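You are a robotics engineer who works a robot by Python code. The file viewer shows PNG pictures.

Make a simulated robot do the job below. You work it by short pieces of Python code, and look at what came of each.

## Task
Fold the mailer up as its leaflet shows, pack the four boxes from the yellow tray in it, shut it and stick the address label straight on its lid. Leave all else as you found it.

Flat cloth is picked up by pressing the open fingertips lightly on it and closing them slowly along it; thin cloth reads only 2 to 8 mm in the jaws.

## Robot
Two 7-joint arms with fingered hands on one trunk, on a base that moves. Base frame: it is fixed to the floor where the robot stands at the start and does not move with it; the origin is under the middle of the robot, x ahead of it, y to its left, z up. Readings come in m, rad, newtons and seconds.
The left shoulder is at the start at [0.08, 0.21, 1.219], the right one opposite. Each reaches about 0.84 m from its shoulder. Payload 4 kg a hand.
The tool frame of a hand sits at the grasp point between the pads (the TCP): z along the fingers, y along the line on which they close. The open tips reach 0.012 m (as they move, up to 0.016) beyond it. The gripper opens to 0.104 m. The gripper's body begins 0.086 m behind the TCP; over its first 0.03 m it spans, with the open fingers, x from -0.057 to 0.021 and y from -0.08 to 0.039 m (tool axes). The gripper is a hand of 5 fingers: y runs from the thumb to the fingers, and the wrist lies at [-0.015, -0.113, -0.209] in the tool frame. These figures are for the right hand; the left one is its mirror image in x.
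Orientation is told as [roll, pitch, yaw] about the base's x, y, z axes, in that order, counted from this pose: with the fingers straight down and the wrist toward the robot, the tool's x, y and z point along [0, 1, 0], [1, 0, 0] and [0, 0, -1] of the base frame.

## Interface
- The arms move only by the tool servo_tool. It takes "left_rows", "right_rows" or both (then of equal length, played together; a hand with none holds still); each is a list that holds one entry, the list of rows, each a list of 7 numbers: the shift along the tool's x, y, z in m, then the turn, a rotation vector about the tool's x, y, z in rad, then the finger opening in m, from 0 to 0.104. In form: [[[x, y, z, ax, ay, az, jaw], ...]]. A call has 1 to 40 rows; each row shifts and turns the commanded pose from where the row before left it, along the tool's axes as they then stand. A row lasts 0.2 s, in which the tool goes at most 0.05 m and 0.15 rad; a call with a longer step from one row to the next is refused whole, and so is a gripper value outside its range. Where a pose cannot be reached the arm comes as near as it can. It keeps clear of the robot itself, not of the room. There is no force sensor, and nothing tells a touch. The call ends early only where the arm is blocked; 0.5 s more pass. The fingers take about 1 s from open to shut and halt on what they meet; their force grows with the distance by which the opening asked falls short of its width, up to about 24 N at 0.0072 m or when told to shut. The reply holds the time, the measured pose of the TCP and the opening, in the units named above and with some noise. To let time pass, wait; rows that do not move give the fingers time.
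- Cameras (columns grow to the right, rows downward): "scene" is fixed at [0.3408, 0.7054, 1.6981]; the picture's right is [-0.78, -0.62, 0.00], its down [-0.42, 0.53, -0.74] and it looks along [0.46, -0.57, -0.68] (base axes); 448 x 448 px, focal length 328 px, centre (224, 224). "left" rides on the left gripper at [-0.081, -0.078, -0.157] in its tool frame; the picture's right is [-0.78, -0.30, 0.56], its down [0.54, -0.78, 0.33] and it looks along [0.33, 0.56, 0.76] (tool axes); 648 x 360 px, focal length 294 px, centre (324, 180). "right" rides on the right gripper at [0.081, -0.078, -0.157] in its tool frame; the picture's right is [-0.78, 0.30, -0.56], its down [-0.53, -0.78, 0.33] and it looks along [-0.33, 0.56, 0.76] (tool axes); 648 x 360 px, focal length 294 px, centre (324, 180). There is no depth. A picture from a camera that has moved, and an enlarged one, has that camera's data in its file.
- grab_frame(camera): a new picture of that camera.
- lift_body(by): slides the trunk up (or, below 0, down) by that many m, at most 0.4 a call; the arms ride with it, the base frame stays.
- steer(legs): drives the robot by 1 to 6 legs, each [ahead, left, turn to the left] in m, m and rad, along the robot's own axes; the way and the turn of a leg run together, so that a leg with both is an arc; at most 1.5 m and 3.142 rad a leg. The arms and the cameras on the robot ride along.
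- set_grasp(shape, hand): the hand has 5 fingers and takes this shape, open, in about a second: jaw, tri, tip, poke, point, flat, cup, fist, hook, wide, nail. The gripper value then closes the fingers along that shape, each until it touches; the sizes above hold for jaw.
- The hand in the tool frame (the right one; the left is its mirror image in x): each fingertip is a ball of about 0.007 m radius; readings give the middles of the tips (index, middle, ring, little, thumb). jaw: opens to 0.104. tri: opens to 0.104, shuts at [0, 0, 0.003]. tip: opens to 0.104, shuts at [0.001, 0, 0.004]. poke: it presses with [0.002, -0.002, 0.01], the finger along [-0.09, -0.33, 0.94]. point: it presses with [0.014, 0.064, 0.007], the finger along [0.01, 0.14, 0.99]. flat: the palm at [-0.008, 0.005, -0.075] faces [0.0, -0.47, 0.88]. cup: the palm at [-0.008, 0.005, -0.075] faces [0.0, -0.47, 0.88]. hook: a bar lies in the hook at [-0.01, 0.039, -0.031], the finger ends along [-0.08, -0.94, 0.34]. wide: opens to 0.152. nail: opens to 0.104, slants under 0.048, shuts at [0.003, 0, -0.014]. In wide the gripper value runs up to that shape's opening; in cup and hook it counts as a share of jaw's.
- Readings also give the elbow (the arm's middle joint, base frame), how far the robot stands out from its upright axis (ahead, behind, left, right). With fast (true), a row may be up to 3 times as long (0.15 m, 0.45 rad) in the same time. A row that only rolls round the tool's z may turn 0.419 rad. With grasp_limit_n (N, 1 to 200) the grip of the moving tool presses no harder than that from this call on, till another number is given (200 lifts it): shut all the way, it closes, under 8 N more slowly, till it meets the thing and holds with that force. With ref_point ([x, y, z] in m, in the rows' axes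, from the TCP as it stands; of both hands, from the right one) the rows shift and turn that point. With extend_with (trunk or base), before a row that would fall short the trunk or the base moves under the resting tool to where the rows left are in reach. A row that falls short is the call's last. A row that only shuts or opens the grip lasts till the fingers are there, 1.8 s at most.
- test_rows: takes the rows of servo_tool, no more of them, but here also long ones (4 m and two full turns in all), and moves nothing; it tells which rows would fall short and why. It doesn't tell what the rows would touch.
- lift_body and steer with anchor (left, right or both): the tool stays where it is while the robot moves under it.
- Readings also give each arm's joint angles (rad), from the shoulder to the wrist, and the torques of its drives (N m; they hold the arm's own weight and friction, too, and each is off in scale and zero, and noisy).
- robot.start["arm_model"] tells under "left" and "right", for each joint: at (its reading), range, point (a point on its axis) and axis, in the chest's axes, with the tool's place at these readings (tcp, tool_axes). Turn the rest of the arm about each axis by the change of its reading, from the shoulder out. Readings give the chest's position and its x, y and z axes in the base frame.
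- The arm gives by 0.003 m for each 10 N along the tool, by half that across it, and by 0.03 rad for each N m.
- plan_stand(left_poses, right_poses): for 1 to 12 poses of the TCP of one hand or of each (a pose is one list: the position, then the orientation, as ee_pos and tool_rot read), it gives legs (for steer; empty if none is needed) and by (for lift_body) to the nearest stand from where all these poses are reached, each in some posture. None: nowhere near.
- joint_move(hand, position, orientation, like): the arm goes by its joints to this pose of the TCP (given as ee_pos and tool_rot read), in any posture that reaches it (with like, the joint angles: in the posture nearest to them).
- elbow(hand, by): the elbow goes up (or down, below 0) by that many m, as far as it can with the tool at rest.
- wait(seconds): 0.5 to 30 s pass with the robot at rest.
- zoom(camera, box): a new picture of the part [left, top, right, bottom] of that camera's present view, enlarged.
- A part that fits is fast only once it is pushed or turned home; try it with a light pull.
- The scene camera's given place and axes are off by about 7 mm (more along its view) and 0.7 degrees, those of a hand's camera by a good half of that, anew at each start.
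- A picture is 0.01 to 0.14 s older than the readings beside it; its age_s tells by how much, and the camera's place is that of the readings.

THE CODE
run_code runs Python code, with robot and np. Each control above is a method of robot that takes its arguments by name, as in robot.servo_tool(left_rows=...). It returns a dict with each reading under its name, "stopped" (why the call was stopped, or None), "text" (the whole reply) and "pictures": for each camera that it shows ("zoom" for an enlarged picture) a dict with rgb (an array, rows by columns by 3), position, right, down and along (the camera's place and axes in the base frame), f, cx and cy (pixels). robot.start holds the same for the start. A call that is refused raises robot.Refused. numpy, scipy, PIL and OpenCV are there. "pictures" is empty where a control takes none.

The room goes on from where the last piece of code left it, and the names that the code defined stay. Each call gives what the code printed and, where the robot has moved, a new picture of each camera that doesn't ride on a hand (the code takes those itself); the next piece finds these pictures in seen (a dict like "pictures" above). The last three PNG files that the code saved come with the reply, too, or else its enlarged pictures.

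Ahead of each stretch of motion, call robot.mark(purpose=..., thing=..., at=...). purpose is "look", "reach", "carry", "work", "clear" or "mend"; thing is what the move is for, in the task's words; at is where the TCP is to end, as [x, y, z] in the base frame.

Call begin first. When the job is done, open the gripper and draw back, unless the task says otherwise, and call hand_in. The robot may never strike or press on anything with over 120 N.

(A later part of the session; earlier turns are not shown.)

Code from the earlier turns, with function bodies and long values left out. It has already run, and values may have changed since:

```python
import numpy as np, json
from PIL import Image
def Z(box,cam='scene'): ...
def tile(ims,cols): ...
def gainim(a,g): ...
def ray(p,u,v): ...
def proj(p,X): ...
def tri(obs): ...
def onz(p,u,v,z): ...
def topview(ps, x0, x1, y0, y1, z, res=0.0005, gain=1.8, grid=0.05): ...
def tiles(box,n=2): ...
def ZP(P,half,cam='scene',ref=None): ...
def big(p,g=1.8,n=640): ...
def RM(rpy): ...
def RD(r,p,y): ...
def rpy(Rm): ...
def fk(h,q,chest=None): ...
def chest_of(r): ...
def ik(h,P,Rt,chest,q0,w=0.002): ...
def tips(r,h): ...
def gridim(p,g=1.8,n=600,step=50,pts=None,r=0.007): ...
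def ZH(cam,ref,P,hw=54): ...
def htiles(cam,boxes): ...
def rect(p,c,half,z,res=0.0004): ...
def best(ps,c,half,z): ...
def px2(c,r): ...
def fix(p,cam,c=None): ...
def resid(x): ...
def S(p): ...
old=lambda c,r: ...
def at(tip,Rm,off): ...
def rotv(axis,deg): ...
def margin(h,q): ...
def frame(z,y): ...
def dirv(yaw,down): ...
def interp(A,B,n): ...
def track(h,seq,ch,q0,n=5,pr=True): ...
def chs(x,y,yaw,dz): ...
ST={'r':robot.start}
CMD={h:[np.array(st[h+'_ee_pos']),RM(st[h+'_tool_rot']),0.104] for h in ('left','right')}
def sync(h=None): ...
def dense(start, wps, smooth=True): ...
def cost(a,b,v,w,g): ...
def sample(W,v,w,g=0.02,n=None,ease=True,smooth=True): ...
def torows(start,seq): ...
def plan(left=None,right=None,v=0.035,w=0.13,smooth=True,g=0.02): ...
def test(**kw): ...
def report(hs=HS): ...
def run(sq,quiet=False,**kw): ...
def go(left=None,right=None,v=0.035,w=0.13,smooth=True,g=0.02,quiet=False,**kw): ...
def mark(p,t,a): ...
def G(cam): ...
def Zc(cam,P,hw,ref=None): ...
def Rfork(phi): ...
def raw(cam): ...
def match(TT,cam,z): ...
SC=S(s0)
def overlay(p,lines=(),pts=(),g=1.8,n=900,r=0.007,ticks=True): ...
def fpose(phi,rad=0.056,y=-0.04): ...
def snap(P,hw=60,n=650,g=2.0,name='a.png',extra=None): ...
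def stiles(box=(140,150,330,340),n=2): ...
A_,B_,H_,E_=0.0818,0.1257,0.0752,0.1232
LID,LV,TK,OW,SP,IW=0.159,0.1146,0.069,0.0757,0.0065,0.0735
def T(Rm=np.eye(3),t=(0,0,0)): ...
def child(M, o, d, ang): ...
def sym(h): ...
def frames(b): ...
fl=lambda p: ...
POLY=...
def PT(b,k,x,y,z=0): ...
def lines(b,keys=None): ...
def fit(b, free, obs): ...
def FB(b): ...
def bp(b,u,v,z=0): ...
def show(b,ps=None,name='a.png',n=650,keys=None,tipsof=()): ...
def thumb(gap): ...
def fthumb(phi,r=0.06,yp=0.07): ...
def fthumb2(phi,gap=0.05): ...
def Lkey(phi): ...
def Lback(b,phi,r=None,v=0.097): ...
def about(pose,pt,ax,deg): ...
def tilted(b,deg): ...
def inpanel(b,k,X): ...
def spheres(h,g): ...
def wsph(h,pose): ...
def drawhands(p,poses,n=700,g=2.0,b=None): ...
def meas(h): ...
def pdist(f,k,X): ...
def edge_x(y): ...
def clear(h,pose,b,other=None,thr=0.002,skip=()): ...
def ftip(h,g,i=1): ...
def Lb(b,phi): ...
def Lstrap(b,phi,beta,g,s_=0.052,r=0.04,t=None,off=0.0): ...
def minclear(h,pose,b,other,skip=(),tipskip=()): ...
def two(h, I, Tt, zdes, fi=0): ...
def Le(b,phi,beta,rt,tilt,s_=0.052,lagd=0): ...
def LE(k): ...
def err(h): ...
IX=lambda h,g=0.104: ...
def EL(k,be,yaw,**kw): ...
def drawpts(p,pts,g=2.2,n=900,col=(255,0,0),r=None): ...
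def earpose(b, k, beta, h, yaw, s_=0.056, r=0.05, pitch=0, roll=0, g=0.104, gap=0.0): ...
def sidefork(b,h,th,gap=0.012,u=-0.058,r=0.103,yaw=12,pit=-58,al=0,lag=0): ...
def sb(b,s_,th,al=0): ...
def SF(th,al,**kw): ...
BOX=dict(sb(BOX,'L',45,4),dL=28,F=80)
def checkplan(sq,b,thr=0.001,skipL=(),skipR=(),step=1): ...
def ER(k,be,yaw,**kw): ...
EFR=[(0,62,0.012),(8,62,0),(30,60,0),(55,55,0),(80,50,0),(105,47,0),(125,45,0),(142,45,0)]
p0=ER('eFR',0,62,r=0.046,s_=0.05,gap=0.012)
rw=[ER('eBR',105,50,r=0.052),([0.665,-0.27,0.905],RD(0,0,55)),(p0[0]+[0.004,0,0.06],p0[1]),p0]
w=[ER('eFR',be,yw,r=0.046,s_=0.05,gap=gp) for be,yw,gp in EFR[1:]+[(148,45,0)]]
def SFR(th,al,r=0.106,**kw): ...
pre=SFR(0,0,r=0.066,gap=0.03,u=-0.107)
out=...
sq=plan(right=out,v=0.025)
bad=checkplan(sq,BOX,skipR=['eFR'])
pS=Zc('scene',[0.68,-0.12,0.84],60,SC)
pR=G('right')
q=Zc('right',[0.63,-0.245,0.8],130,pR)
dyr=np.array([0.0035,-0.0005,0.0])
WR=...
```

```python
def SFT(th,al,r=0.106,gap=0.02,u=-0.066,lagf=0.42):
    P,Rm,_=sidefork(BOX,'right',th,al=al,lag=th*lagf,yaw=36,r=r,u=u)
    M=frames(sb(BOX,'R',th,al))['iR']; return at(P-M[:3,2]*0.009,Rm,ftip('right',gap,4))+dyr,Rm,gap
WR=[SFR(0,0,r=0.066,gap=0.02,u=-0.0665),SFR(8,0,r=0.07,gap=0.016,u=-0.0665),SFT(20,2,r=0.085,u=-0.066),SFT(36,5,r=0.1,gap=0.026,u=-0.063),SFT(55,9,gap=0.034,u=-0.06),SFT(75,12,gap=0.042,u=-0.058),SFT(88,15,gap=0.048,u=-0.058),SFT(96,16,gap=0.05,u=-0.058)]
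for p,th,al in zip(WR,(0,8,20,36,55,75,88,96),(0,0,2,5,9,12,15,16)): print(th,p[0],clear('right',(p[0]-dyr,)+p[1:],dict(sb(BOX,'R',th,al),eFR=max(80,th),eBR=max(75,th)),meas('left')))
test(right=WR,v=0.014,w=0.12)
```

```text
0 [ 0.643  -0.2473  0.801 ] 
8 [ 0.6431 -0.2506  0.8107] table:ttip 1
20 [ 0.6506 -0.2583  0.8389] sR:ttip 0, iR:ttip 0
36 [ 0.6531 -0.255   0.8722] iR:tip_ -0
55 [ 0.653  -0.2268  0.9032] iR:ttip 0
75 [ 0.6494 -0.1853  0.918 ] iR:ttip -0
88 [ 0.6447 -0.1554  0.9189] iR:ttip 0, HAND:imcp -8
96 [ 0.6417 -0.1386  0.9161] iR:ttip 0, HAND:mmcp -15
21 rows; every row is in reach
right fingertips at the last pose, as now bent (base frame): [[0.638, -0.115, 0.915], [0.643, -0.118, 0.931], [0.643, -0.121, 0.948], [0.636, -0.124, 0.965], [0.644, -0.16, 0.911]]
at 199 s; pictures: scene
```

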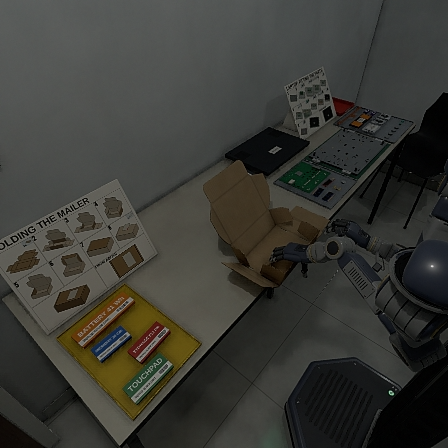

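```python
mark('work','mailer right side wall',WR[6][0])
go(right=WR[:5],v=0.014,w=0.12); report(['left'])
assert np.linalg.norm(err('right')+dyr)<0.006
go(right=[WR[5],SFT(91,15,gap=0.044,u=-0.056)],v=0.013,w=0.12); report(['left'])
pS=Zc('scene',[0.70,-0.08,0.86],70,SC); pL=G('left'); pR=G('right')
show(dict(sb(BOX,'R',90,15),eFR=90,eBR=90),tipsof=['right'])
```

```text
right P [ 0.6502 -0.227   0.9053] err mm [-2.8 -0.2  2.1] rot err deg [ 0.   0.4 -0.4] gap 0.0352 q [ 1.4  -0.22 -0.44  1.75  1.47 -1.52 -2.3 ] tq [ 0.4  0.3 -0.9  4.6  1.2 -0.2 -0. ]
left P [ 0.6395 -0.0226  0.8057] err mm [-0.8  2.3  5.7] rot err deg [ 0.5 -2.2 -0.6] gap 0.0965 q [ 1.23 -0.49 -1.76  1.57  2.2   1.   -2.49] tq [ 1.3 -4.2 -0.5  1.   0.5  1.  -0.1]
right P [ 0.6415 -0.1512  0.9195] err mm [-4.3  0.3  1.8] rot err deg [ 0.2  0.2 -0.3] gap 0.044 q [ 1.31 -0.3  -0.48  1.86  1.37 -1.64 -2.73] tq [-0.4 -0.4 -1.7  3.8  1.  -0.2  0.1]
left P [ 0.6397 -0.0222  0.8052] err mm [-0.6  2.7  5.2] rot err deg [ 0.5 -2.1 -0.4] gap 0.0969 q [ 1.23 -0.49 -1.76  1.57  2.2   1.   -2.49] tq [ 1.3 -5.2 -1.   1.4  0.5  0.9 -0.2]
at 205 s; pictures: scene, a.png
```

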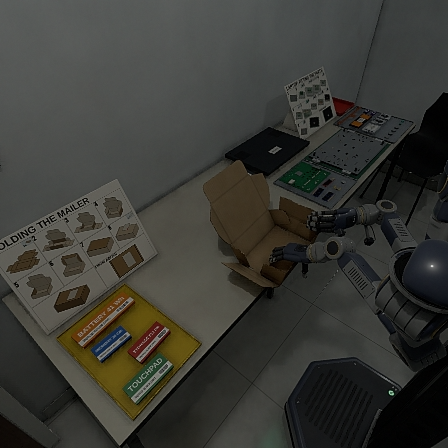

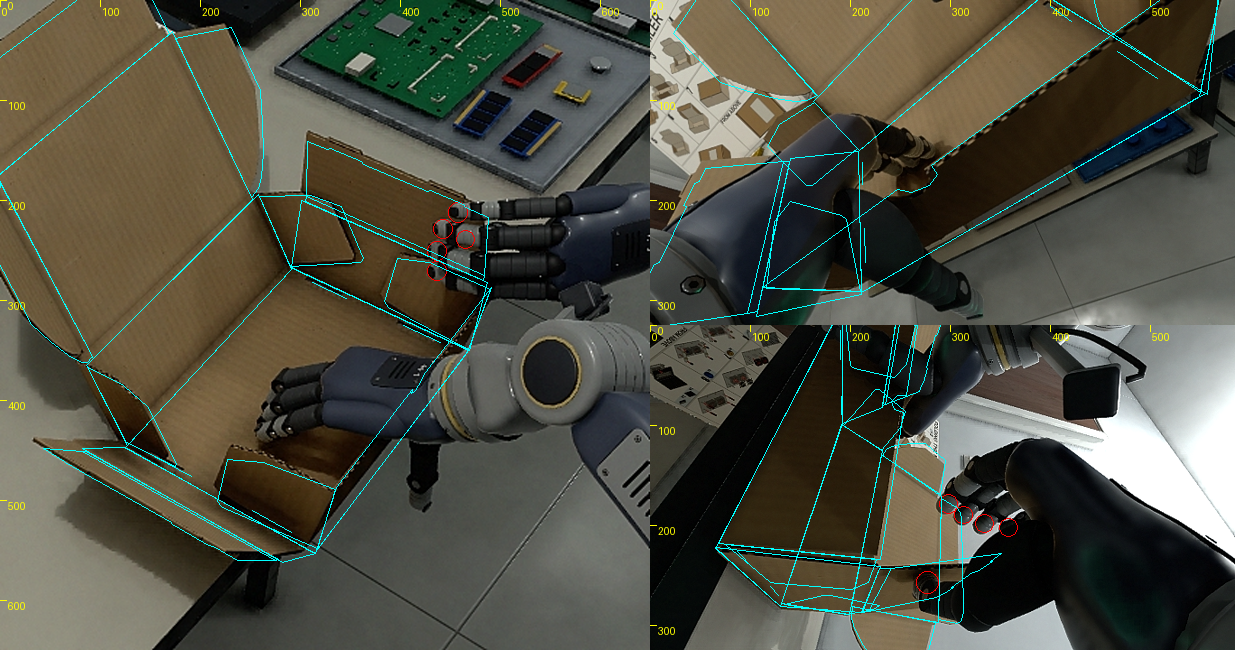

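```python
def roll(b,h,th,al,d=0.055,rt=0.047,u=-0.018,fw=0.36,off=0.0,toff=0.0,zmin=24,gmax=0.104):
    sg=1 if h=='left' else -1; s_='L' if sg>0 else 'R'; f=frames(sb(b,s_,th,al)); B=FB(b)[:3,:3]
    I=(f['i'+s_]@np.array([d,-sg*u,-0.0085-off,1]))[:3]; Tt=(f['o'+s_]@np.array([rt,-sg*u,-0.0095-toff,1]))[:3]
    dd=B.T@(I-Tt); ang=np.degrees(np.arctan2(-sg*dd[1],dd[2])); ln=np.linalg.norm(dd)
    if ang<zmin:
        ang=zmin; ln=min(ln,gmax+0.0165); Tt=I-B@np.array([0,-sg*np.sin(np.radians(ang)),np.cos(np.radians(ang))])*ln
    a=np.radians(ang); z=B@np.array([fw,-sg*np.cos(a),-np.sin(a)])
    return two(h,I,Tt,z)
K2=[dict(th=44,al=3,off=0.012,d=0.04,gmax=0.035,zmin=30),dict(th=50,al=8,d=0.044,gmax=0.042,zmin=28),dict(th=64,al=24,d=0.05,gmax=0.06,zmin=26),dict(th=80,al=46),dict(th=89,al=72),dict(th=90,al=100),dict(th=90,al=128,rt=0.045,d=0.053),dict(th=90,al=155,rt=0.04,d=0.049),dict(th=90,al=176,rt=0.035,d=0.045)]
BU=dict(BOX,Bk=91,lid=-2,eBL=110,eBR=90,eFR=90,F=82)
def Lhold(b,phi,beta,g,tilt,s_=0.056,r=0.043):
    M=frames(dict(b,Bk=phi,eBL=beta))['eBL']; d,e,n=M[:3,0],-M[:3,1],M[:3,2]; t=np.radians(tilt)
    return (M@np.array([s_,-r,0,1]))[:3],frame(-e*np.cos(t)-d*np.sin(t),n),g
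H0=Lhold(BOX,58,80,0.034,32); H1=Lhold(BOX,58,105,0.0,32); H2=Lhold(BOX,92,105,0.0,32)
for p,bb in ((H0,dict(BOX,eBL=75)),(H1,dict(BOX,eBL=105)),(H2,BU)): print(p[0],np.degrees(rpy(p[1])).round(0),clear('left',p,dict(bb,oR=42),None))
for k in K2:
    p=roll(BU,'right',**k); print(k['th'],k['al'],p[0],round(p[2],3),np.degrees(rpy(p[1])).round(0),clear('right',p,sb(BU,'R',k['th'],k['al']),H2))
exR=[SFT(70,10,gap=0.04,u=-0.058),SFT(44,4,gap=0.036,u=-0.062,r=0.1),SFT(42,4,gap=0.04,u=-0.115,r=0.1)]
k0=roll(BU,'right',**K2[0])
via=[(np.array([0.615,-0.345,0.875]),RD(0,-58,45),0.04),(k0[0]+[-0.02,-0.05,0.005],k0[1],k0[2]),k0]
test(right=exR+via,v=0.03,w=0.145)
test(right=exR+via+[roll(BU,'right',**k) for k in K2[1:]],v=0.045,w=0.145)
lw=[(CMD['left'][0]+[0,0,0.05],CMD['left'][1],0.104),([0.67,0.03,0.925],RD(0,-12,-40),0.07),(H0[0]+[-0.01,0,0.05],H0[1],0.04),H0,H1,H2]
test(left=lw)
```

```text
[0.7531 0.0817 0.8667] [  0.  -5. -97.] 
[0.7548 0.0576 0.8661] [  1.   8. -75.] eBL:rtip -1
[0.7223 0.0565 0.8421] [ 34.  -1. -73.] eFL:tprox 1, eBL:itip -7
44 3 [ 0.6914 -0.2965  0.8538] 0.035 [ -8. -62.  79.] 
50 8 [ 0.6909 -0.2791  0.8738] 0.042 [ -9. -64.  80.] iR:idip -1
64 24 [ 0.6897 -0.2442  0.8932] 0.06 [-11. -66.  82.] iR:itip 0
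80 46 [ 0.6878 -0.1873  0.8922] 0.075 [-12. -67.  83.] iR:itip 0
89 72 [ 0.687  -0.1607  0.8815] 0.07 [-16. -46.  87.] oR:ttip 0, iR:itip 0
90 100 [ 0.6868 -0.1545  0.8679] 0.06 [-18. -26.  87.] oR:ttip 0, iR:itip 0
90 128 [ 0.6869 -0.1572  0.854 ] 0.046 [-19.  -9.  87.] oR:ttip 0, iR:itip 0
90 155 [ 0.6872 -0.1656  0.8432] 0.028 [-20.   2.  85.] oR:ttip 0, iR:itip 0
90 176 [ 0.6875 -0.1742  0.8384] 0.011 [-21.   2.  81.] eBR:ltip 0, oR:ttip 1, iR:ltip -4
19 rows; right hand would fall short: row 16 (row 16: joint 6 at its end (1 is at the shoulder); short by 0.015 m and 0.122 rad; the last pose is in reach with the trunk moved by -0.1 m; with extend_with the robot looks for a place from which the rows are in reach)
right fingertips at the last pose, as now bent (base frame): [[0.686, -0.278, 0.878], [0.702, -0.283, 0.879], [0.716, -0.292, 0.882], [0.726, -0.306, 0.89], [0.685, -0.308, 0.826]]
29 rows; right hand would fall short: row 14, 15 (row 14: joint 6 at its end (1 is at the shoulder); short by 0.005 m and 0.035 rad; another posture of the arm reaches the last pose; with extend_with the robot looks for a place from which the rows are in reach)
right fingertips at the last pose, as now bent (base frame): [[0.685, -0.145, 0.832], [0.7, -0.148, 0.838], [0.715, -0.15, 0.848], [0.724, -0.149, 0.864], [0.68, -0.205, 0.837]]
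27 rows; left hand would fall short: row 6, 7, 8, 9, 10, 11, 12, 13, 14, 15, 16, 17, 26, 27 (row 6: joint 1, 5, 7 at its end (1 is at the shoulder); short by 0.012 m and 0.087 rad; another posture of the arm reaches the last pose; with extend_with the robot looks for a place from which the rows are in reach)
left fingertips at the last pose, as now bent (base frame): [[0.734, 0.005, 0.837], [0.748, 0.007, 0.846], [0.759, 0.01, 0.858], [0.76, 0.013, 0.882], [0.704, 0.118, 0.841]]
at 205 s; pictures: scene
```

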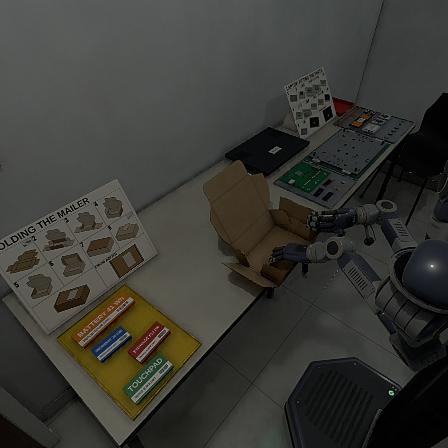

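```python
exR=exR+[(np.array([0.59,-0.30,0.89]),RD(5,-58,25),0.04)]
mark('clear','mailer right side wall',exR[-1][0])
go(right=exR,v=0.022)
K2[0].update(fw=0.55); K2[1].update(fw=0.55); K2[2].update(fw=0.5); K2[3].update(fw=0.45)
k0=roll(BU,'right',**K2[0])
rs=[('via',k0[0]+[-0.03,-0.04,0.005],k0[1])]+[(str(k['al']),)+roll(BU,'right',**k)[:2] for k in K2]
ls=[('H0',)+H0[:2],('H1',)+H1[:2],('H2',)+H2[:2]]
for c in [(0.22,0.043,0,0),(0.22,-0.04,0,0),(0.20,-0.06,0,-0.04)]:
    print(c,track('right',rs,chs(*c),ST['r']['right_joint angles'],n=3,pr=False)); print('   ',track('left',ls,chs(*c),[0,0.5,0.1,1.3,0.6,-1.5,-1.2],n=3,pr=False))
pS=Zc('scene',[0.70,-0.08,0.86],70,SC); pL=G('left'); pR=G('right')
show(dict(sb(BOX,'R',42,4)))
```

```text
right P [ 0.5858 -0.2988  0.8912] err mm [-4.2  1.2  1.2] rot err deg [ 0.1  0.  -0.2] gap 0.0389 q [ 1.5  -0.03 -0.25  1.48  1.63 -1.77 -1.62] tq [ 1.   4.  -0.1  4.3  0.9 -0.2  0.1]
(0.22, 0.043, 0, 0) ['via 0.006 m0.02(j5)', '3 0.003 m0.02(j6)', '8 0.000 m0.03(j5)', '24 0.000 m0.06(j5)', '46 0.000 m0.08(j5)', '72 0.000 m0.17(j5)', '100 0.000 m0.39(j5)', '128 0.000 m0.58(j1)', '155 0.000 m0.49(j3)', '176 0.000 m0.44(j3)']
    ['H0 0.000 m0.28(j6)', 'H1 0.000 m0.34(j6)', 'H2 0.000 m0.54(j6)']
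(0.22, -0.04, 0, 0) ['via 0.000 m0.08(j6)', '3 0.000 m0.11(j6)', '8 0.000 m0.20(j6)', '24 0.000 m0.23(j6)', '46 0.000 m0.28(j6)', '72 0.000 m0.38(j6)', '100 0.000 m0.48(j6)', '128 0.000 m0.53(j6)', '155 0.000 m0.55(j6)', '176 0.000 m0.56(j6)']
    ['H0 0.000 m0.16(j6)', 'H1 0.000 m0.22(j6)', 'H2 0.000 m0.44(j6)']
(0.2, -0.06, 0, -0.04) ['via 0.000 m0.17(j6)', '3 0.000 m0.21(j6)', '8 0.000 m0.30(j6)', '24 0.000 m0.33(j6)', '46 0.000 m0.40(j6)', '72 0.000 m0.49(j6)', '100 0.000 m0.57(j6)', '128 0.000 m0.59(j6)', '155 0.000 m0.56(j6)', '176 0.000 m0.57(j6)']
    ['H0 0.000 m0.10(j6)', 'H1 0.000 m0.15(j6)', 'H2 0.000 m0.34(j6)']
at 211 s; pictures: scene, a.png
```

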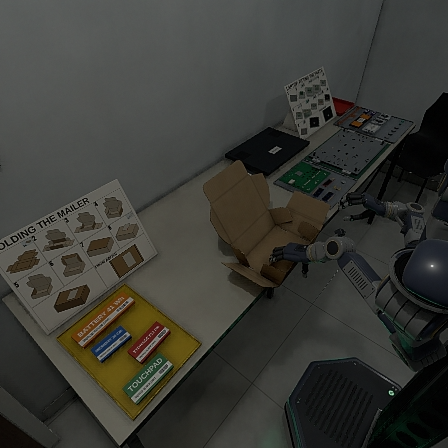

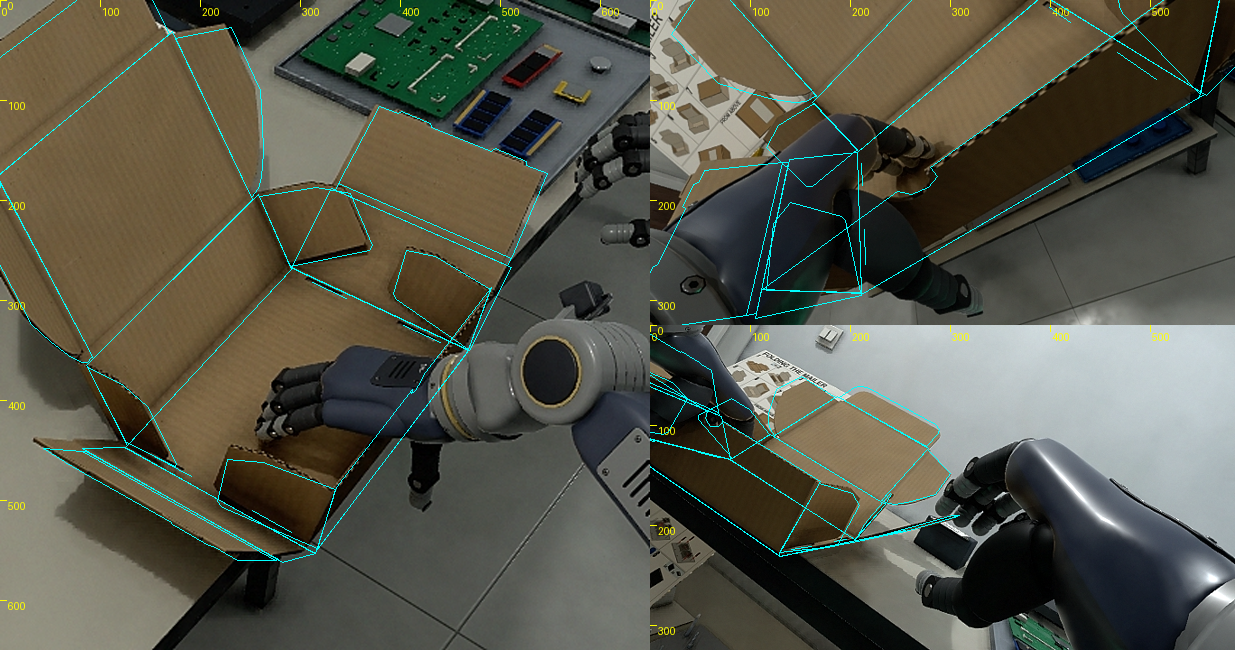

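```python
BOX=dict(sb(BOX,'R',41,4),oL=42,F=80)
mark('clear','mailer floor',[0.61,0.0,0.97])
lw=[(CMD['left'][0]+[0,0,0.05],CMD['left'][1],0.104),([0.61,0.03,0.98],RD(0,-22,0),0.05)]
test(left=lw)
go(left=lw,v=0.035)
mark('reach','mailer back left ear',[0.70,0.09,0.98])
r=robot.steer(legs=[[0,-0.083,0]]); ST['r']=r; sync(); print(r['robot x, y, heading'],r['left_ee_pos'],r['right_ee_pos'])
ch=chest_of(r); Pj=np.array([0.715,0.085,0.975]); Rj=RD(0,-8,-85)
qj,ep,er=ik('left',Pj,Rj,ch,np.array([0.1,0.6,0.15,1.3,0.7,-1.6,-1.3])); print(qj,ep,er)
q0=np.array(r['left_joint angles']); print(q0)
for t in np.linspace(0,1,9):
    P,Rm,pts=fk('left',q0+(qj-q0)*t,ch); print(round(t,2),P,pts[3],clear('left',(P,Rm,0.05),BOX,meas('right'),thr=0.02))
```

```text
8 rows; every row is in reach
left fingertips at the last pose, as now bent (base frame): [[0.661, 0.028, 0.999], [0.663, 0.045, 0.999], [0.662, 0.062, 1.002], [0.653, 0.077, 1.019], [0.552, 0.034, 0.956]]
left P [0.6067 0.0342 0.9773] err mm [-3.3  4.2 -2.7] rot err deg [-0.  -0.2 -0.2] gap 0.05 q [ 0.96 -0.43 -1.79  2.15  2.15  1.25 -2.69] tq [ 0.8 -3.5 -2.2  5.2 -0.6 -1.  -0. ]
[0.2195, -0.0476, 0.002] [0.6072, -0.0514, 0.9783] [0.586, -0.3862, 0.8905]
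[ 0.2065  0.7377 -0.0802  1.4218  0.9503 -1.987  -1.1427] 1.8521013261773754e-05 3.611164842814396e-05
[ 0.967 -0.429 -1.796  2.15   2.145  1.255 -2.693]
0.0 [ 0.6045 -0.0515  0.9799] [0.2128 0.0752 0.9436] 
0.12 [ 0.6777 -0.0259  1.0111] [0.2284 0.1123 0.9303] 
0.25 [ 0.7229 -0.0301  1.0483] [0.2517 0.1458 0.9218] 
0.38 [ 0.7444 -0.0533  1.0632] [0.2818 0.1741 0.9185] 
0.5 [ 0.7535 -0.0706  1.0463] [0.3174 0.1958 0.9204] 
0.62 [ 0.7585 -0.0619  1.01  ] [0.357  0.21   0.9277] 
0.75 [ 0.7584 -0.024   0.9764] [0.3987 0.216  0.9406] 
0.88 [0.7459 0.0308 0.9626] [0.4405 0.2135 0.9592] 
1.0 [0.715 0.085 0.975] [0.4803 0.2028 0.9835]
at 215 s; pictures: scene
```

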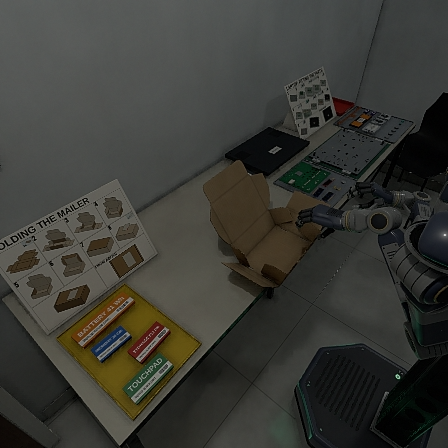

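```python
Pj=np.array([0.728,0.085,0.955]); Rj=RD(0,-14,-82)
qj,ep,er=ik('left',Pj,Rj,ch,qj); print(qj)
assert not any(clear('left',fk('left',q0+(qj-q0)*t,ch)[:2]+(0.05,),BOX,meas('right'),thr=0.02) for t in np.linspace(0,1,15))
r=robot.joint_move(hand='left',position=[float(x) for x in Pj],orientation=[float(x) for x in rpy(Rj)],like=[float(x) for x in qj]); ST['r']=r
CMD['left']=[Pj.copy(),Rj.copy(),0.05]; report()
pS=Zc('scene',[0.72,-0.04,0.86],70,SC); pL=G('left'); pR=G('right')
show(BOX,tipsof=['left'])
```

```text
[ 0.2189  0.6857 -0.0353  1.365   0.9864 -1.8935 -1.2056]
left P [0.7274 0.0848 0.9546] err mm [-0.6 -0.2 -0.4] rot err deg [ 0.1 -0.1  0.1] gap 0.05 q [ 0.23  0.68 -0.05  1.39  1.   -1.89 -1.19] tq [ 0.9 11.7  0.2  5.3  0.8  0.4 -0. ]
right P [ 0.586  -0.3843  0.8903] err mm [ 0.   1.9 -0.2] rot err deg [-0.1 -0.1  0.3] gap 0.0389 q [ 1.5  -0.03 -0.25  1.49  1.63 -1.77 -1.62] tq [ 0.4  3.7 -0.3  4.1  0.9 -0.1  0. ]
at 220 s; pictures: scene, a.png
```

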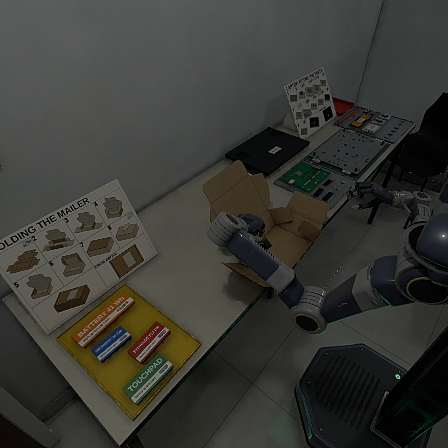

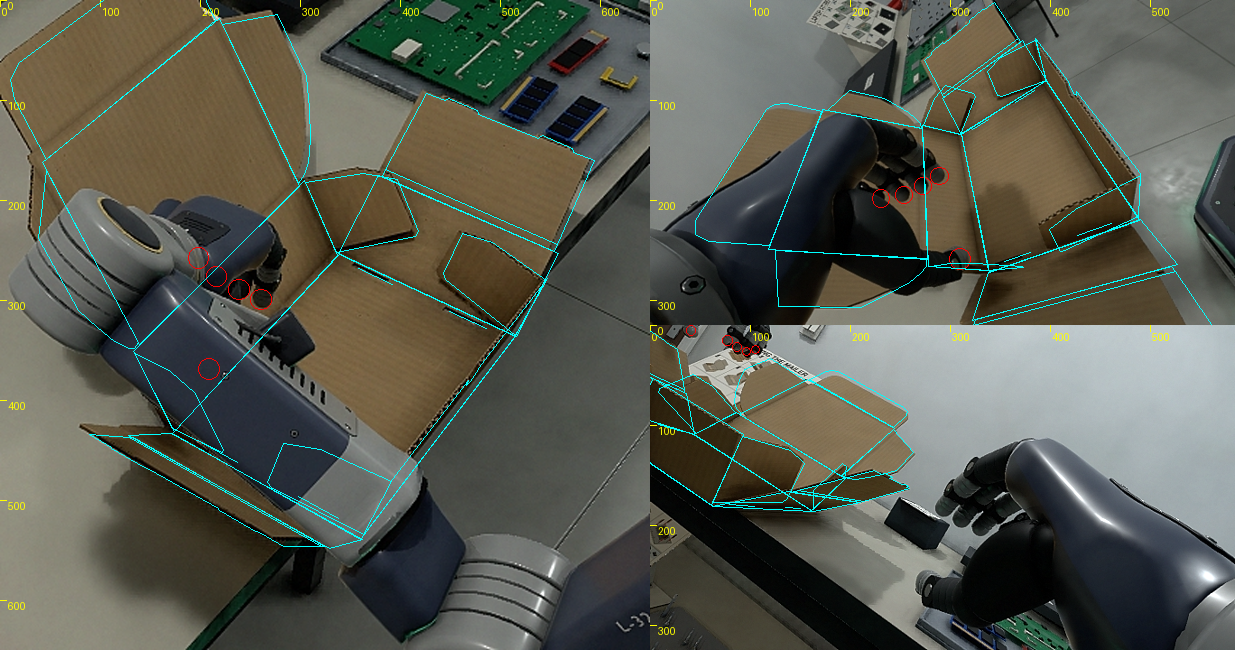

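```python
BOX.update(x=0.702,F=83,eBL=72,Bk=57.5)
H0=Lhold(BOX,57.5,76,0.036,34); H1=Lhold(BOX,57.5,78,0.0,34)
HH=[Lhold(BOX,ph,be,0.0,34) for ph,be in ((66,92),(78,105),(91,114))]
lw=[(H0[0]+[-0.006,0,0.04],H0[1],0.036),H0]
sq=plan(left=lw,v=0.02); bad=checkplan(sq,BOX)
print(clear('left',HH[-1],dict(BOX,Bk=91,eBL=114),None,skip=['eBL'])); test(left=lw+[H1]+HH)
if not bad:
    mark('reach','mailer back left ear',H0[0]); run(sq)
    go(left=[H1],grasp_limit_n=200)
    mark('work','mailer back wall',HH[-1][0])
    go(left=HH,v=0.008,w=0.1)
    pS=Zc('scene',[0.72,-0.08,0.86],70,SC); pL=G('left'); pR=G('right')
    BU=dict(BOX,Bk=91,lid=-2,eBL=114,eBR=88); show(BU)
```

```text
7 rows 

15 rows; every row is in reach
left fingertips at the last pose, as now bent (base frame): [[0.74, 0.018, 0.837], [0.753, 0.024, 0.846], [0.763, 0.029, 0.859], [0.768, 0.029, 0.878], [0.716, 0.079, 0.84]]
left P [0.7573 0.084  0.8668] err mm [ 0.7 -1.6  0.3] rot err deg [-0.   0.1 -0.1] gap 0.0361 q [ 0.21  0.79 -0.19  0.95  0.92 -1.81 -1.64] tq [ 1.5 12.5  0.5  6.   0.8 -0.  -0. ]
left P [0.7563 0.0829 0.8662] err mm [ 0.  -0.8 -0.5] rot err deg [-0.2  0.2  0.1] gap 0.0164 q [ 0.2   0.78 -0.19  0.99  0.91 -1.8  -1.6 ] tq [ 1.1 12.6  0.6  5.8  0.8  0.  -0. ]
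left P [0.7295 0.0472 0.844 ] err mm [ 0.9 -1.1  0.9] rot err deg [-0.1  0.3 -0.1] gap 0.0001 q [ 0.08  0.1  -0.31  1.78  0.24 -1.03 -1.12] tq [ 1.5  6.1 -0.2  6.8  0.2  0.9 -0.1]
at 226 s; pictures: scene, a.png
```

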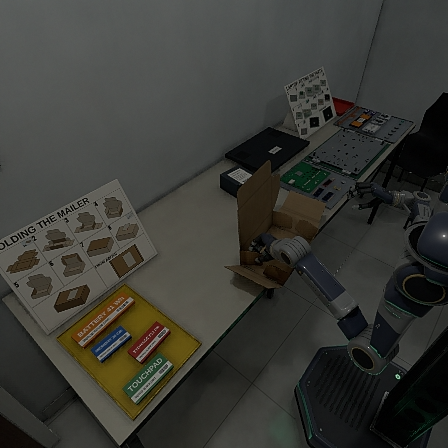

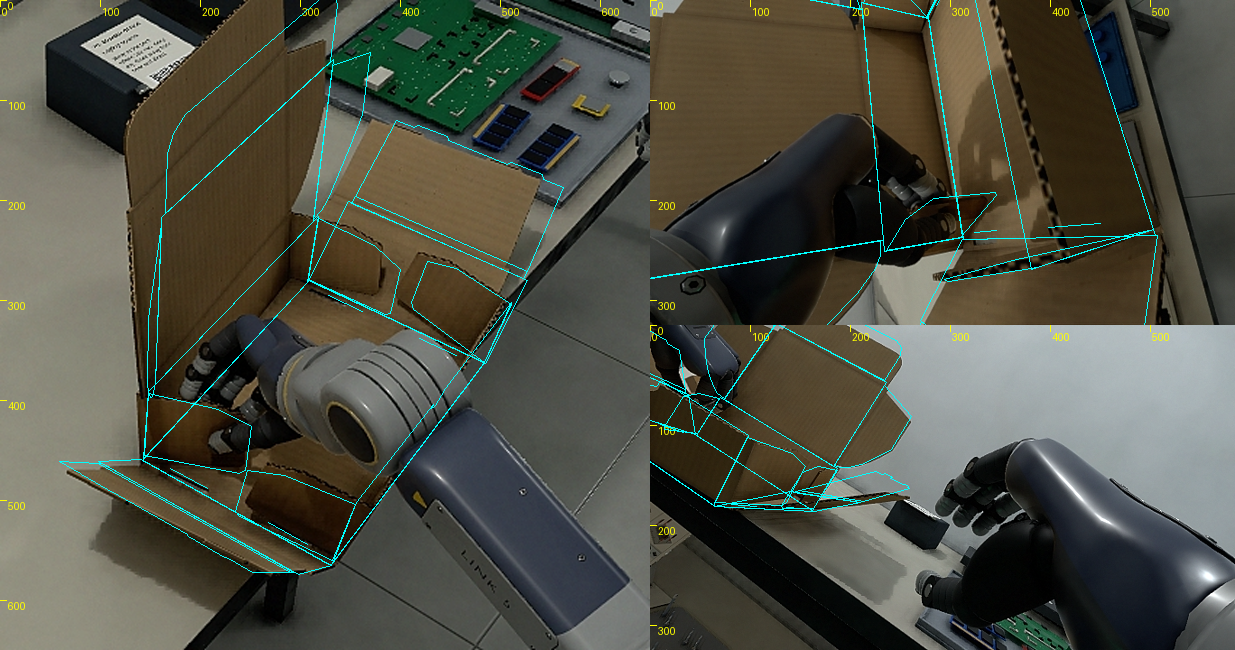

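```python
pS=Zc('scene',[0.73,-0.06,0.87],66,SC)
Image.fromarray(overlay(pS,lines(dict(BU,x=0.711,y=-0.047,yaw=6.5,Bk=87)),[],n=1000)).save('a.png')
```

```text
at 226 s; pictures: a.png
```

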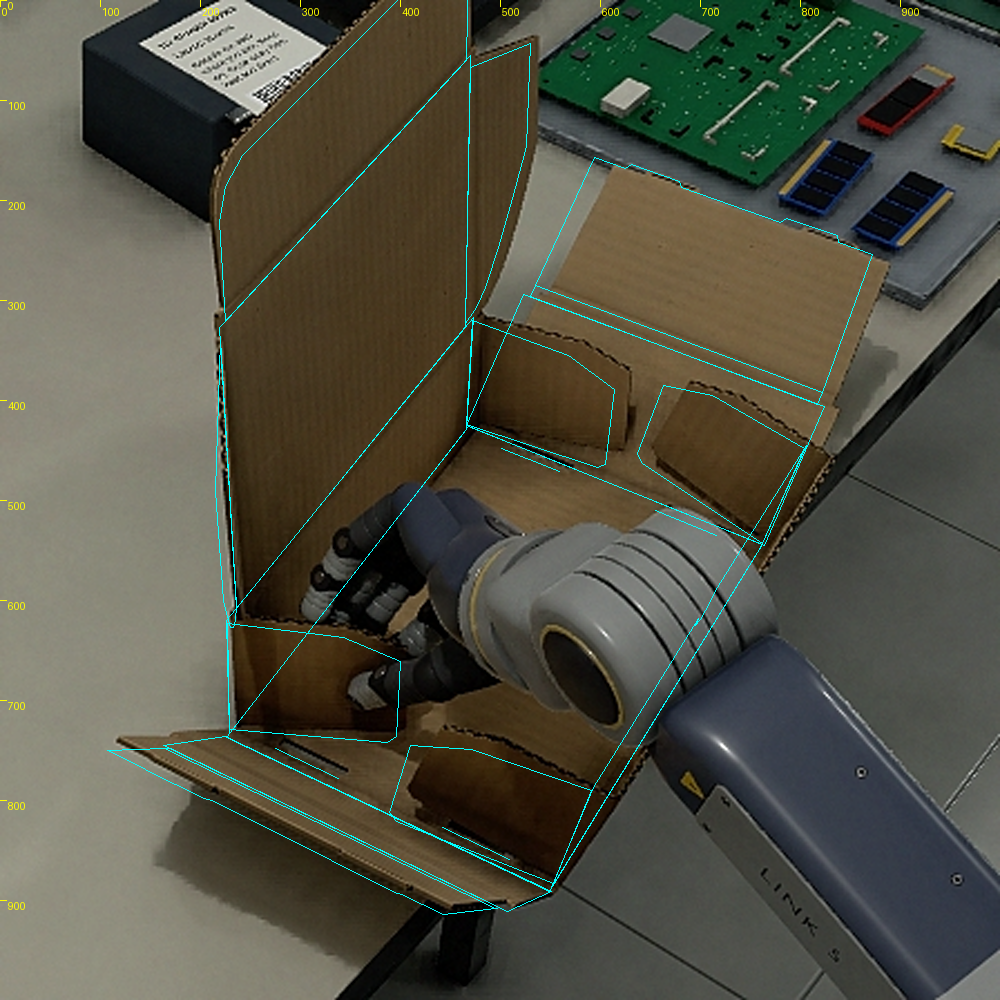

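```python
import inspect
pS=G('scene') if False else pS
b0=dict(BOX,x=0.708,y=-0.049,yaw=5,Bk=88,F=75,eBR=80,eFR=80,eBL=114)
obs=[(pS,1000,612,166,'iR',IW,0.0758),(pS,1000,888,262,'iR',IW,-0.0758),(pS,1000,538,35,'dR',0.066,0.129),(pS,1000,216,315,'lid',LID,LV),(pS,1000,116,740,'iL',IW,-0.0758),(pS,1000,285,738,'base',0.0595,0.1195),(pS,1000,347,770,'base',0.0265,0.1195),(pS,1000,556,888,'base',-A_,B_),(pS,1000,631,371,'eBR',0.0772,0.057),(pS,1000,690,383,'eFR',0.0772,-0.057),(pS,1000,832,458,'F',H_,E_)]
b1=fit(b0,['x','y','yaw','Bk','F','oR','oL','eBR','eFR'],obs)
pL=G('left'); pR=G('right')
show(b1,tipsof=['left','right'])
Image.fromarray(overlay(pS,lines(b1),[],n=1000)).save('b.png')
```

```text
{'x': 0.709, 'y': -0.0523, 'yaw': 5.7464, 'Bk': 85.5853, 'F': 75.7481, 'oR': 34.9272, 'oL': 42.088, 'eBR': 80.0565, 'eFR': 83.782} res mm [1.4 0.4 1.9 0.8 0.6 1.6 0.9 1.1 0.2 0.5 2.6]
at 226 s; pictures: a.png, b.png
```

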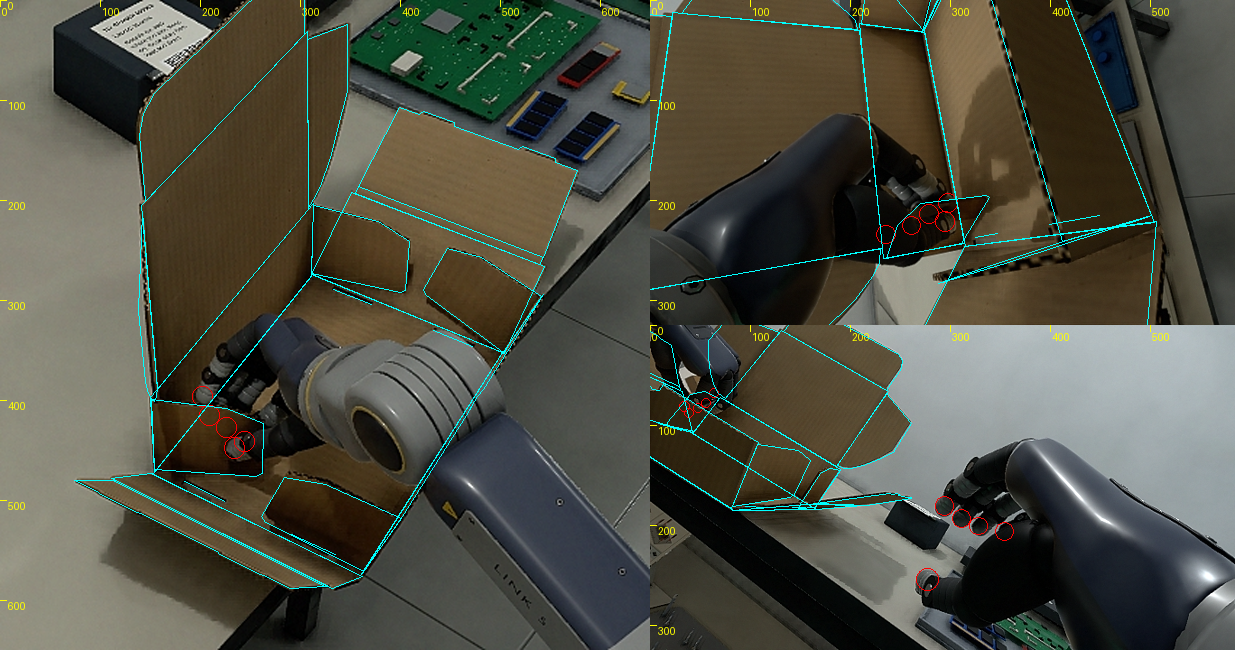

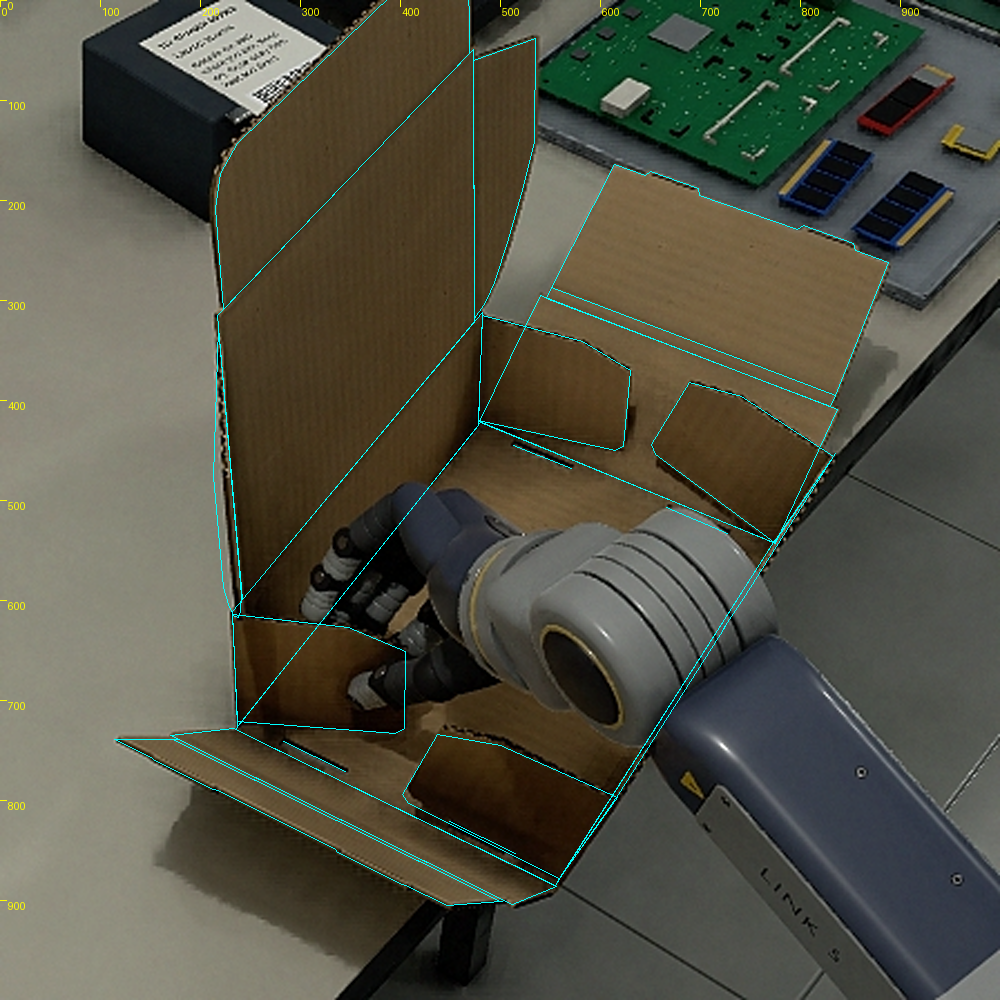

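```python
print(POLY['eBL'],POLY['eBR'],POLY['iR'])
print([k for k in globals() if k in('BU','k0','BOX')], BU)
BOX=dict(b1)
for ph in (85.6,88,90,92,94):
    M=frames(dict(BOX,Bk=ph))['eBL']; print(ph,[(M@np.array([x,y,0,1]))[:3].round(4) for x,y in POLY['eBL'][:2]], np.linalg.inv(M)@np.r_[meas('left')[0],1])
print(Lhold(BOX,85.6,114,0,34)[0],Lhold(BOX,91,114,0,34)[0])
report()
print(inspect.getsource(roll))
```

```text
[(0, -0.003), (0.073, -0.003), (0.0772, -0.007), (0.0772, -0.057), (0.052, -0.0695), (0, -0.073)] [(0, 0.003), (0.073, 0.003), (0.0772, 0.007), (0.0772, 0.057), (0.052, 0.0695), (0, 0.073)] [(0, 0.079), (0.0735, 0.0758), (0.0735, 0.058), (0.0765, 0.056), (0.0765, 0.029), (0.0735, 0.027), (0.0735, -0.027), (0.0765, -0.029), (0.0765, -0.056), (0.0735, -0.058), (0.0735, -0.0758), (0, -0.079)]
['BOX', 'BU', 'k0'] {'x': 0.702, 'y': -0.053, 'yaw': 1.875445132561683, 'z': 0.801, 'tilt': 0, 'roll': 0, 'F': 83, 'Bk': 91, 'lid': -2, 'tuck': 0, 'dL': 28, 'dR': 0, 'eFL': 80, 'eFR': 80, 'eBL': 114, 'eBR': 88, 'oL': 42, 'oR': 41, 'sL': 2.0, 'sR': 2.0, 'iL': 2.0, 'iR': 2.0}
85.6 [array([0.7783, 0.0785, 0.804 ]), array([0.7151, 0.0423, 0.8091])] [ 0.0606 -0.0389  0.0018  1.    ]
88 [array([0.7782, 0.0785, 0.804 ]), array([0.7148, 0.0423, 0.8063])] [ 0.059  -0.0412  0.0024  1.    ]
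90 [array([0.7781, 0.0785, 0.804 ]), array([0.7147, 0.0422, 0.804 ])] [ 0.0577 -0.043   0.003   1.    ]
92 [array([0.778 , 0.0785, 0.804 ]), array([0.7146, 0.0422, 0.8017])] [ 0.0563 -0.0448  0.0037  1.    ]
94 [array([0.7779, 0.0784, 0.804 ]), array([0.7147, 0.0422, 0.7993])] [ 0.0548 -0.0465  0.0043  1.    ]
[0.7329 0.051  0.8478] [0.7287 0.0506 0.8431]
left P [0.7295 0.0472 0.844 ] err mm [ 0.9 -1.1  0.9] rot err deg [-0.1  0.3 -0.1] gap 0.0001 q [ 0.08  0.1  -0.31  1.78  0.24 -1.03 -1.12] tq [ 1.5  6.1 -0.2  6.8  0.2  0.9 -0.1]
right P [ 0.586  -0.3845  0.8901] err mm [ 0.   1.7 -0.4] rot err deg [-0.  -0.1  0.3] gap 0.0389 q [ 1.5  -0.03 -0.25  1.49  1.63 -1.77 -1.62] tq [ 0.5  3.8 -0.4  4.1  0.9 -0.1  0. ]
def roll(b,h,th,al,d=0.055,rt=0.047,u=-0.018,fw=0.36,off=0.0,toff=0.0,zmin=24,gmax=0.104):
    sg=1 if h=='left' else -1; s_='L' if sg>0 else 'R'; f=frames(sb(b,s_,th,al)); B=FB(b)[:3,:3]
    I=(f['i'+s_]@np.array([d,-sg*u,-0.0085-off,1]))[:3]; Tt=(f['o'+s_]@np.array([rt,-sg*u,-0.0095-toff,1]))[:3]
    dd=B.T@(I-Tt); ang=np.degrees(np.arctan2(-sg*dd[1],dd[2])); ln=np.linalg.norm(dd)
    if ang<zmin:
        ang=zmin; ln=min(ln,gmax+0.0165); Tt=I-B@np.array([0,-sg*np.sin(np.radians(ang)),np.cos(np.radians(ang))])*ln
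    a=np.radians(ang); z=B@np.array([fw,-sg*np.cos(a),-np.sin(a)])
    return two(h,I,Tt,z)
at 226 s; pictures: none, as the robot has not moved
```

```python
BU=dict(BOX)
K2[0]=dict(th=39,al=3,off=0.011,d=0.04,gmax=0.03,zmin=32,fw=0.55)
k0=[roll(BU,'right',**k) for k in K2]
for k,p in zip(K2,k0):
    bb=sb(dict(BU,eBR=88,eFR=88),'R',k['th'],k['al'])
    print(k['th'],k['al'],p[0].round(3),np.degrees(rpy(p[1])).round(0),round(p[2],3),clear('right',p,bb,meas('left'),thr=0.004))
pre=(k0[0][0]+np.array([-0.03,-0.04,0.005]),k0[0][1],k0[0][2])
sq=plan(right=[pre,k0[0]]); checkplan(sq,BOX,thr=0.002)
test(right=[pre]+k0)
print(track('right',[(str(i),p[0],p[1]) for i,p in enumerate([pre]+k0)],chest_of(ST['r']),ST['r']['right_joint angles']))
```

```text
39 3 [ 0.717 -0.301  0.848] [-17. -62.  83.] 0.03 table:wrist 2, iR:ipip -2
50 8 [ 0.715 -0.279  0.874] [-18. -65.  84.] 0.042 iR:idip -2
64 24 [ 0.712 -0.244  0.893] [-18. -66.  86.] 0.06 iR:itip 0
80 46 [ 0.706 -0.187  0.892] [-16. -68.  87.] 0.075 iR:itip 0
89 72 [ 0.704 -0.161  0.881] [-16. -46.  91.] 0.07 eFR:ttip 1, oR:ttip 0, iR:itip 0
90 100 [ 0.703 -0.154  0.868] [-18. -26.  91.] 0.06 eFR:ttip 0, oR:ttip 0, iR:itip 0
90 128 [ 0.703 -0.157  0.854] [-19.  -9.  91.] 0.046 eFR:ttip 0, oR:ttip 0, iR:itip 0
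90 155 [ 0.704 -0.166  0.843] [-20.   2.  89.] 0.028 eFR:ttip 0, oR:ttip 0, iR:itip 0
90 176 [ 0.705 -0.174  0.838] [-21.   2.  84.] 0.011 eFR:ttip 1, eBR:ltip 3, oR:ttip 1, iR:ltip -4
9 rows 7 r iR:imid -3 | 8 r iR:imid -8
23 rows; every row is in reach
right fingertips at the last pose, as now bent (base frame): [[0.702, -0.145, 0.832], [0.718, -0.147, 0.838], [0.732, -0.147, 0.847], [0.741, -0.146, 0.864], [0.702, -0.2, 0.837]]
0 0.000 m0.07(j6) [ 0.9136  0.6602 -0.4401  0.4667  1.8726 -1.934  -2.1609] [ 0.3943 -0.3933  0.9705  0.6092 -0.5661  0.8509]
1 0.000 m0.09(j6) [ 0.7982  0.6474 -0.4283  0.4673  1.9085 -1.8357 -2.1747] [ 0.4076 -0.3787  0.9683  0.6392 -0.5261  0.8459]
2 0.000 m0.18(j6) [ 0.7969  0.5642 -0.4111  0.6397  1.9494 -1.8136 -2.0663] [ 0.393  -0.363   0.9553  0.6396 -0.5046  0.8577]
3 0.000 m0.20(j6) [ 0.7652  0.4952 -0.4186  0.7931  1.9696 -1.7712 -1.9758] [ 0.383  -0.3472  0.9459  0.6462 -0.4724  0.8722]
4 0.000 m0.25(j6) [ 0.6827  0.413  -0.4406  0.8844  1.9939 -1.6927 -1.9638] [ 0.3727 -0.3258  0.9365  0.65   -0.4176  0.8655]
5 0.000 m0.34(j6) [ 0.7119  0.4012 -0.5459  1.1829  1.6697 -1.5632 -1.8049] [ 0.3675 -0.3278  0.9357  0.6621 -0.3872  0.9436]
6 0.000 m0.46(j6) [ 0.718   0.3905 -0.6399  1.4118  1.3492 -1.4824 -1.6639] [ 0.3645 -0.3281  0.935   0.6572 -0.3471  1.001 ]
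7 0.000 m0.53(j6) [ 0.6896  0.3994 -0.7338  1.5496  1.0515 -1.4496 -1.5291] [ 0.3684 -0.3296  0.9364  0.6508 -0.3023  1.0359]
8 0.000 m0.56(j6) [ 0.6653  0.3985 -0.7973  1.6126  0.84   -1.4379 -1.4345] [ 0.3701 -0.3289  0.9366  0.6436 -0.2722  1.0478]
9 0.000 m0.58(j6) [ 0.6869  0.3597 -0.793   1.6336  0.7878 -1.4085 -1.4047] [ 0.36   -0.3234  0.9328  0.6355 -0.2752  1.0429]
['0 0.000 m0.07(j6)', '1 0.000 m0.09(j6)', '2 0.000 m0.18(j6)', '3 0.000 m0.20(j6)', '4 0.000 m0.25(j6)', '5 0.000 m0.34(j6)', '6 0.000 m0.46(j6)', '7 0.000 m0.53(j6)', '8 0.000 m0.56(j6)', '9 0.000 m0.58(j6)']
at 226 s; pictures: scene
```

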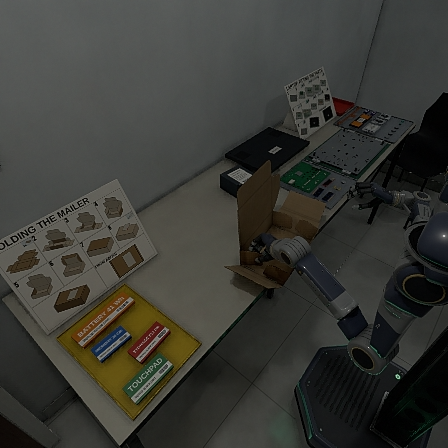

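```python
def allc(h,p,b,skip=()):
    return clear(h,p,b,None,thr=0.02,skip=skip)
for d in (0.05,0.058):
  for zm in (32,38,44):
    for fw in (0.55,0.7):
      p=roll(BU,'right',th=35,al=4,off=0.004,d=d,gmax=0.026,zmin=zm,fw=fw)
      W=[c for n,c,r in wsph('right',p) if n=='wrist'][0]
      q,ep,er=ik('right',p[0],p[1],chest_of(ST['r']),np.array([ 0.7982,0.6474,-0.4283,0.4673,1.9085,-1.8357,-2.1747]))
      print(d,zm,fw,p[0].round(3),W.round(3),allc('right',p,BOX),'ik %.3f'%ep,np.round(margin('right',q),2))
tv=topview([Zc('scene',np.array([0.72,-0.42,0.8]),50,SC)],0.55,0.95,-0.65,-0.15,0.80,res=0.0006); tv.save('a.png')
```

```text
0.05 32 0.55 [ 0.718 -0.307  0.855] [ 0.639 -0.532  0.852] table:wrist 8, iR:imid -8 ik 0.000 [0.17 6.  ]
0.05 32 0.7 [ 0.717 -0.307  0.855] [ 0.618 -0.524  0.846] table:wrist 5, iR:imid -8 ik 0.000 [0.22 6.  ]
0.05 38 0.55 [ 0.718 -0.309  0.856] [ 0.639 -0.532  0.876] iR:idip -7 ik 0.000 [0.22 6.  ]
0.05 38 0.7 [ 0.717 -0.309  0.857] [ 0.619 -0.525  0.869] iR:idip -7 ik 0.000 [0.26 6.  ]
0.05 44 0.55 [ 0.718 -0.31   0.858] [ 0.639 -0.53   0.9  ] iR:idip -9 ik 0.000 [0.26 6.  ]
0.05 44 0.7 [ 0.718 -0.31   0.858] [ 0.618 -0.524  0.892] iR:idip -9 ik 0.000 [0.3 6. ]
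0.058 32 0.55 [ 0.718 -0.313  0.86 ] [ 0.639 -0.538  0.857] table:wrist 13, iR:idip -6 ik 0.000 [0.16 6.  ]
0.058 32 0.7 [ 0.718 -0.313  0.86 ] [ 0.619 -0.53   0.851] table:wrist 9, iR:idip -6 ik 0.000 [0.21 6.  ]
0.058 38 0.55 [ 0.719 -0.315  0.861] [ 0.639 -0.538  0.881] iR:idip -7 ik 0.000 [0.21 6.  ]
0.058 38 0.7 [ 0.718 -0.315  0.862] [ 0.619 -0.531  0.874] iR:idip -7 ik 0.000 [0.25 6.  ]
0.058 44 0.55 [ 0.719 -0.316  0.863] [ 0.639 -0.536  0.906] iR:idip -9 ik 0.000 [0.25 6.  ]
0.058 44 0.7 [ 0.718 -0.316  0.863] [ 0.619 -0.53   0.897] iR:idip -9 ik 0.000 [0.29 6.  ]
at 226 s; pictures: a.png
```

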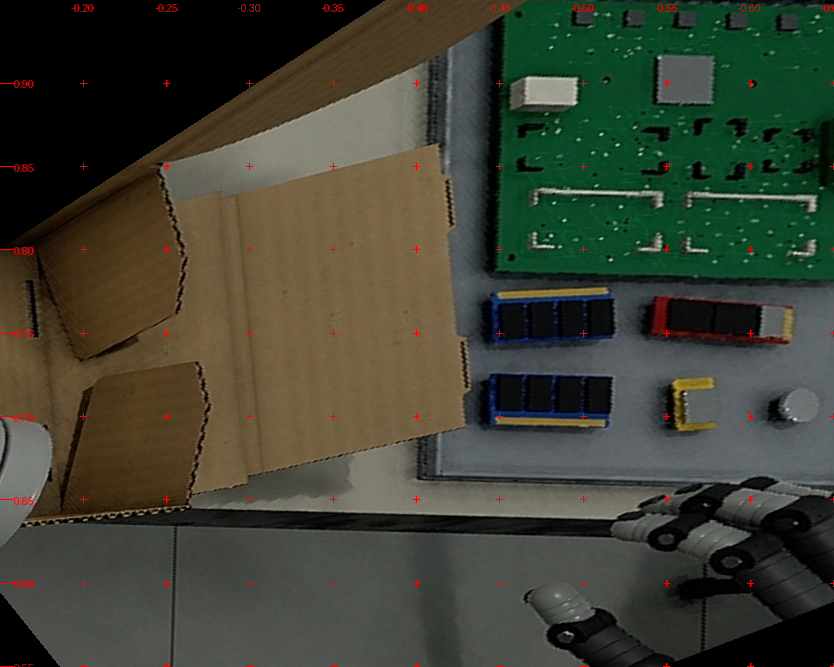

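```python
K2[0]=dict(th=35,al=4,off=0.013,d=0.058,gmax=0.028,zmin=38,fw=0.7)
K2[1]=dict(th=50,al=8,d=0.055,gmax=0.044,zmin=31,fw=0.62)
K2[2]=dict(th=64,al=24,d=0.055,gmax=0.064,zmin=26,fw=0.52)
k0=[roll(BU,'right',**k) for k in K2]
pre=(k0[0][0]+np.array([-0.035,-0.035,0.0]),k0[0][1],k0[0][2])
sq=plan(right=[pre,k0[0]]); bad=checkplan(sq,BOX,thr=0.001)
print([ (p[0].round(3),round(p[2],3)) for p in k0[:3]])
if not bad:
    mark('reach','right side wall of the mailer',k0[0][0]); run(sq,grasp_limit_n=200) if False else run(sq)
    pR0=G('right')
    mark('work','right side wall of the mailer',k0[2][0]); go(right=k0[1:3],v=0.02,w=0.1,g=0.012)
    report()
    pS=Zc('scene',bp(BOX,0,-0.05,0.06),62,SC); pL=G('left'); pR=G('right')
    bb=sb(dict(BOX,eBR=85,eFR=85),'R',64,24)
    show(bb,tipsof=['left','right'])
```

```text
9 rows 8 r iR:imid -0
[(array([ 0.719, -0.321,  0.854]), 0.028), (array([ 0.715, -0.286,  0.883]), 0.044), (array([ 0.712, -0.245,  0.897]), 0.064)]
at 226 s; pictures: none, as the robot has not moved
```

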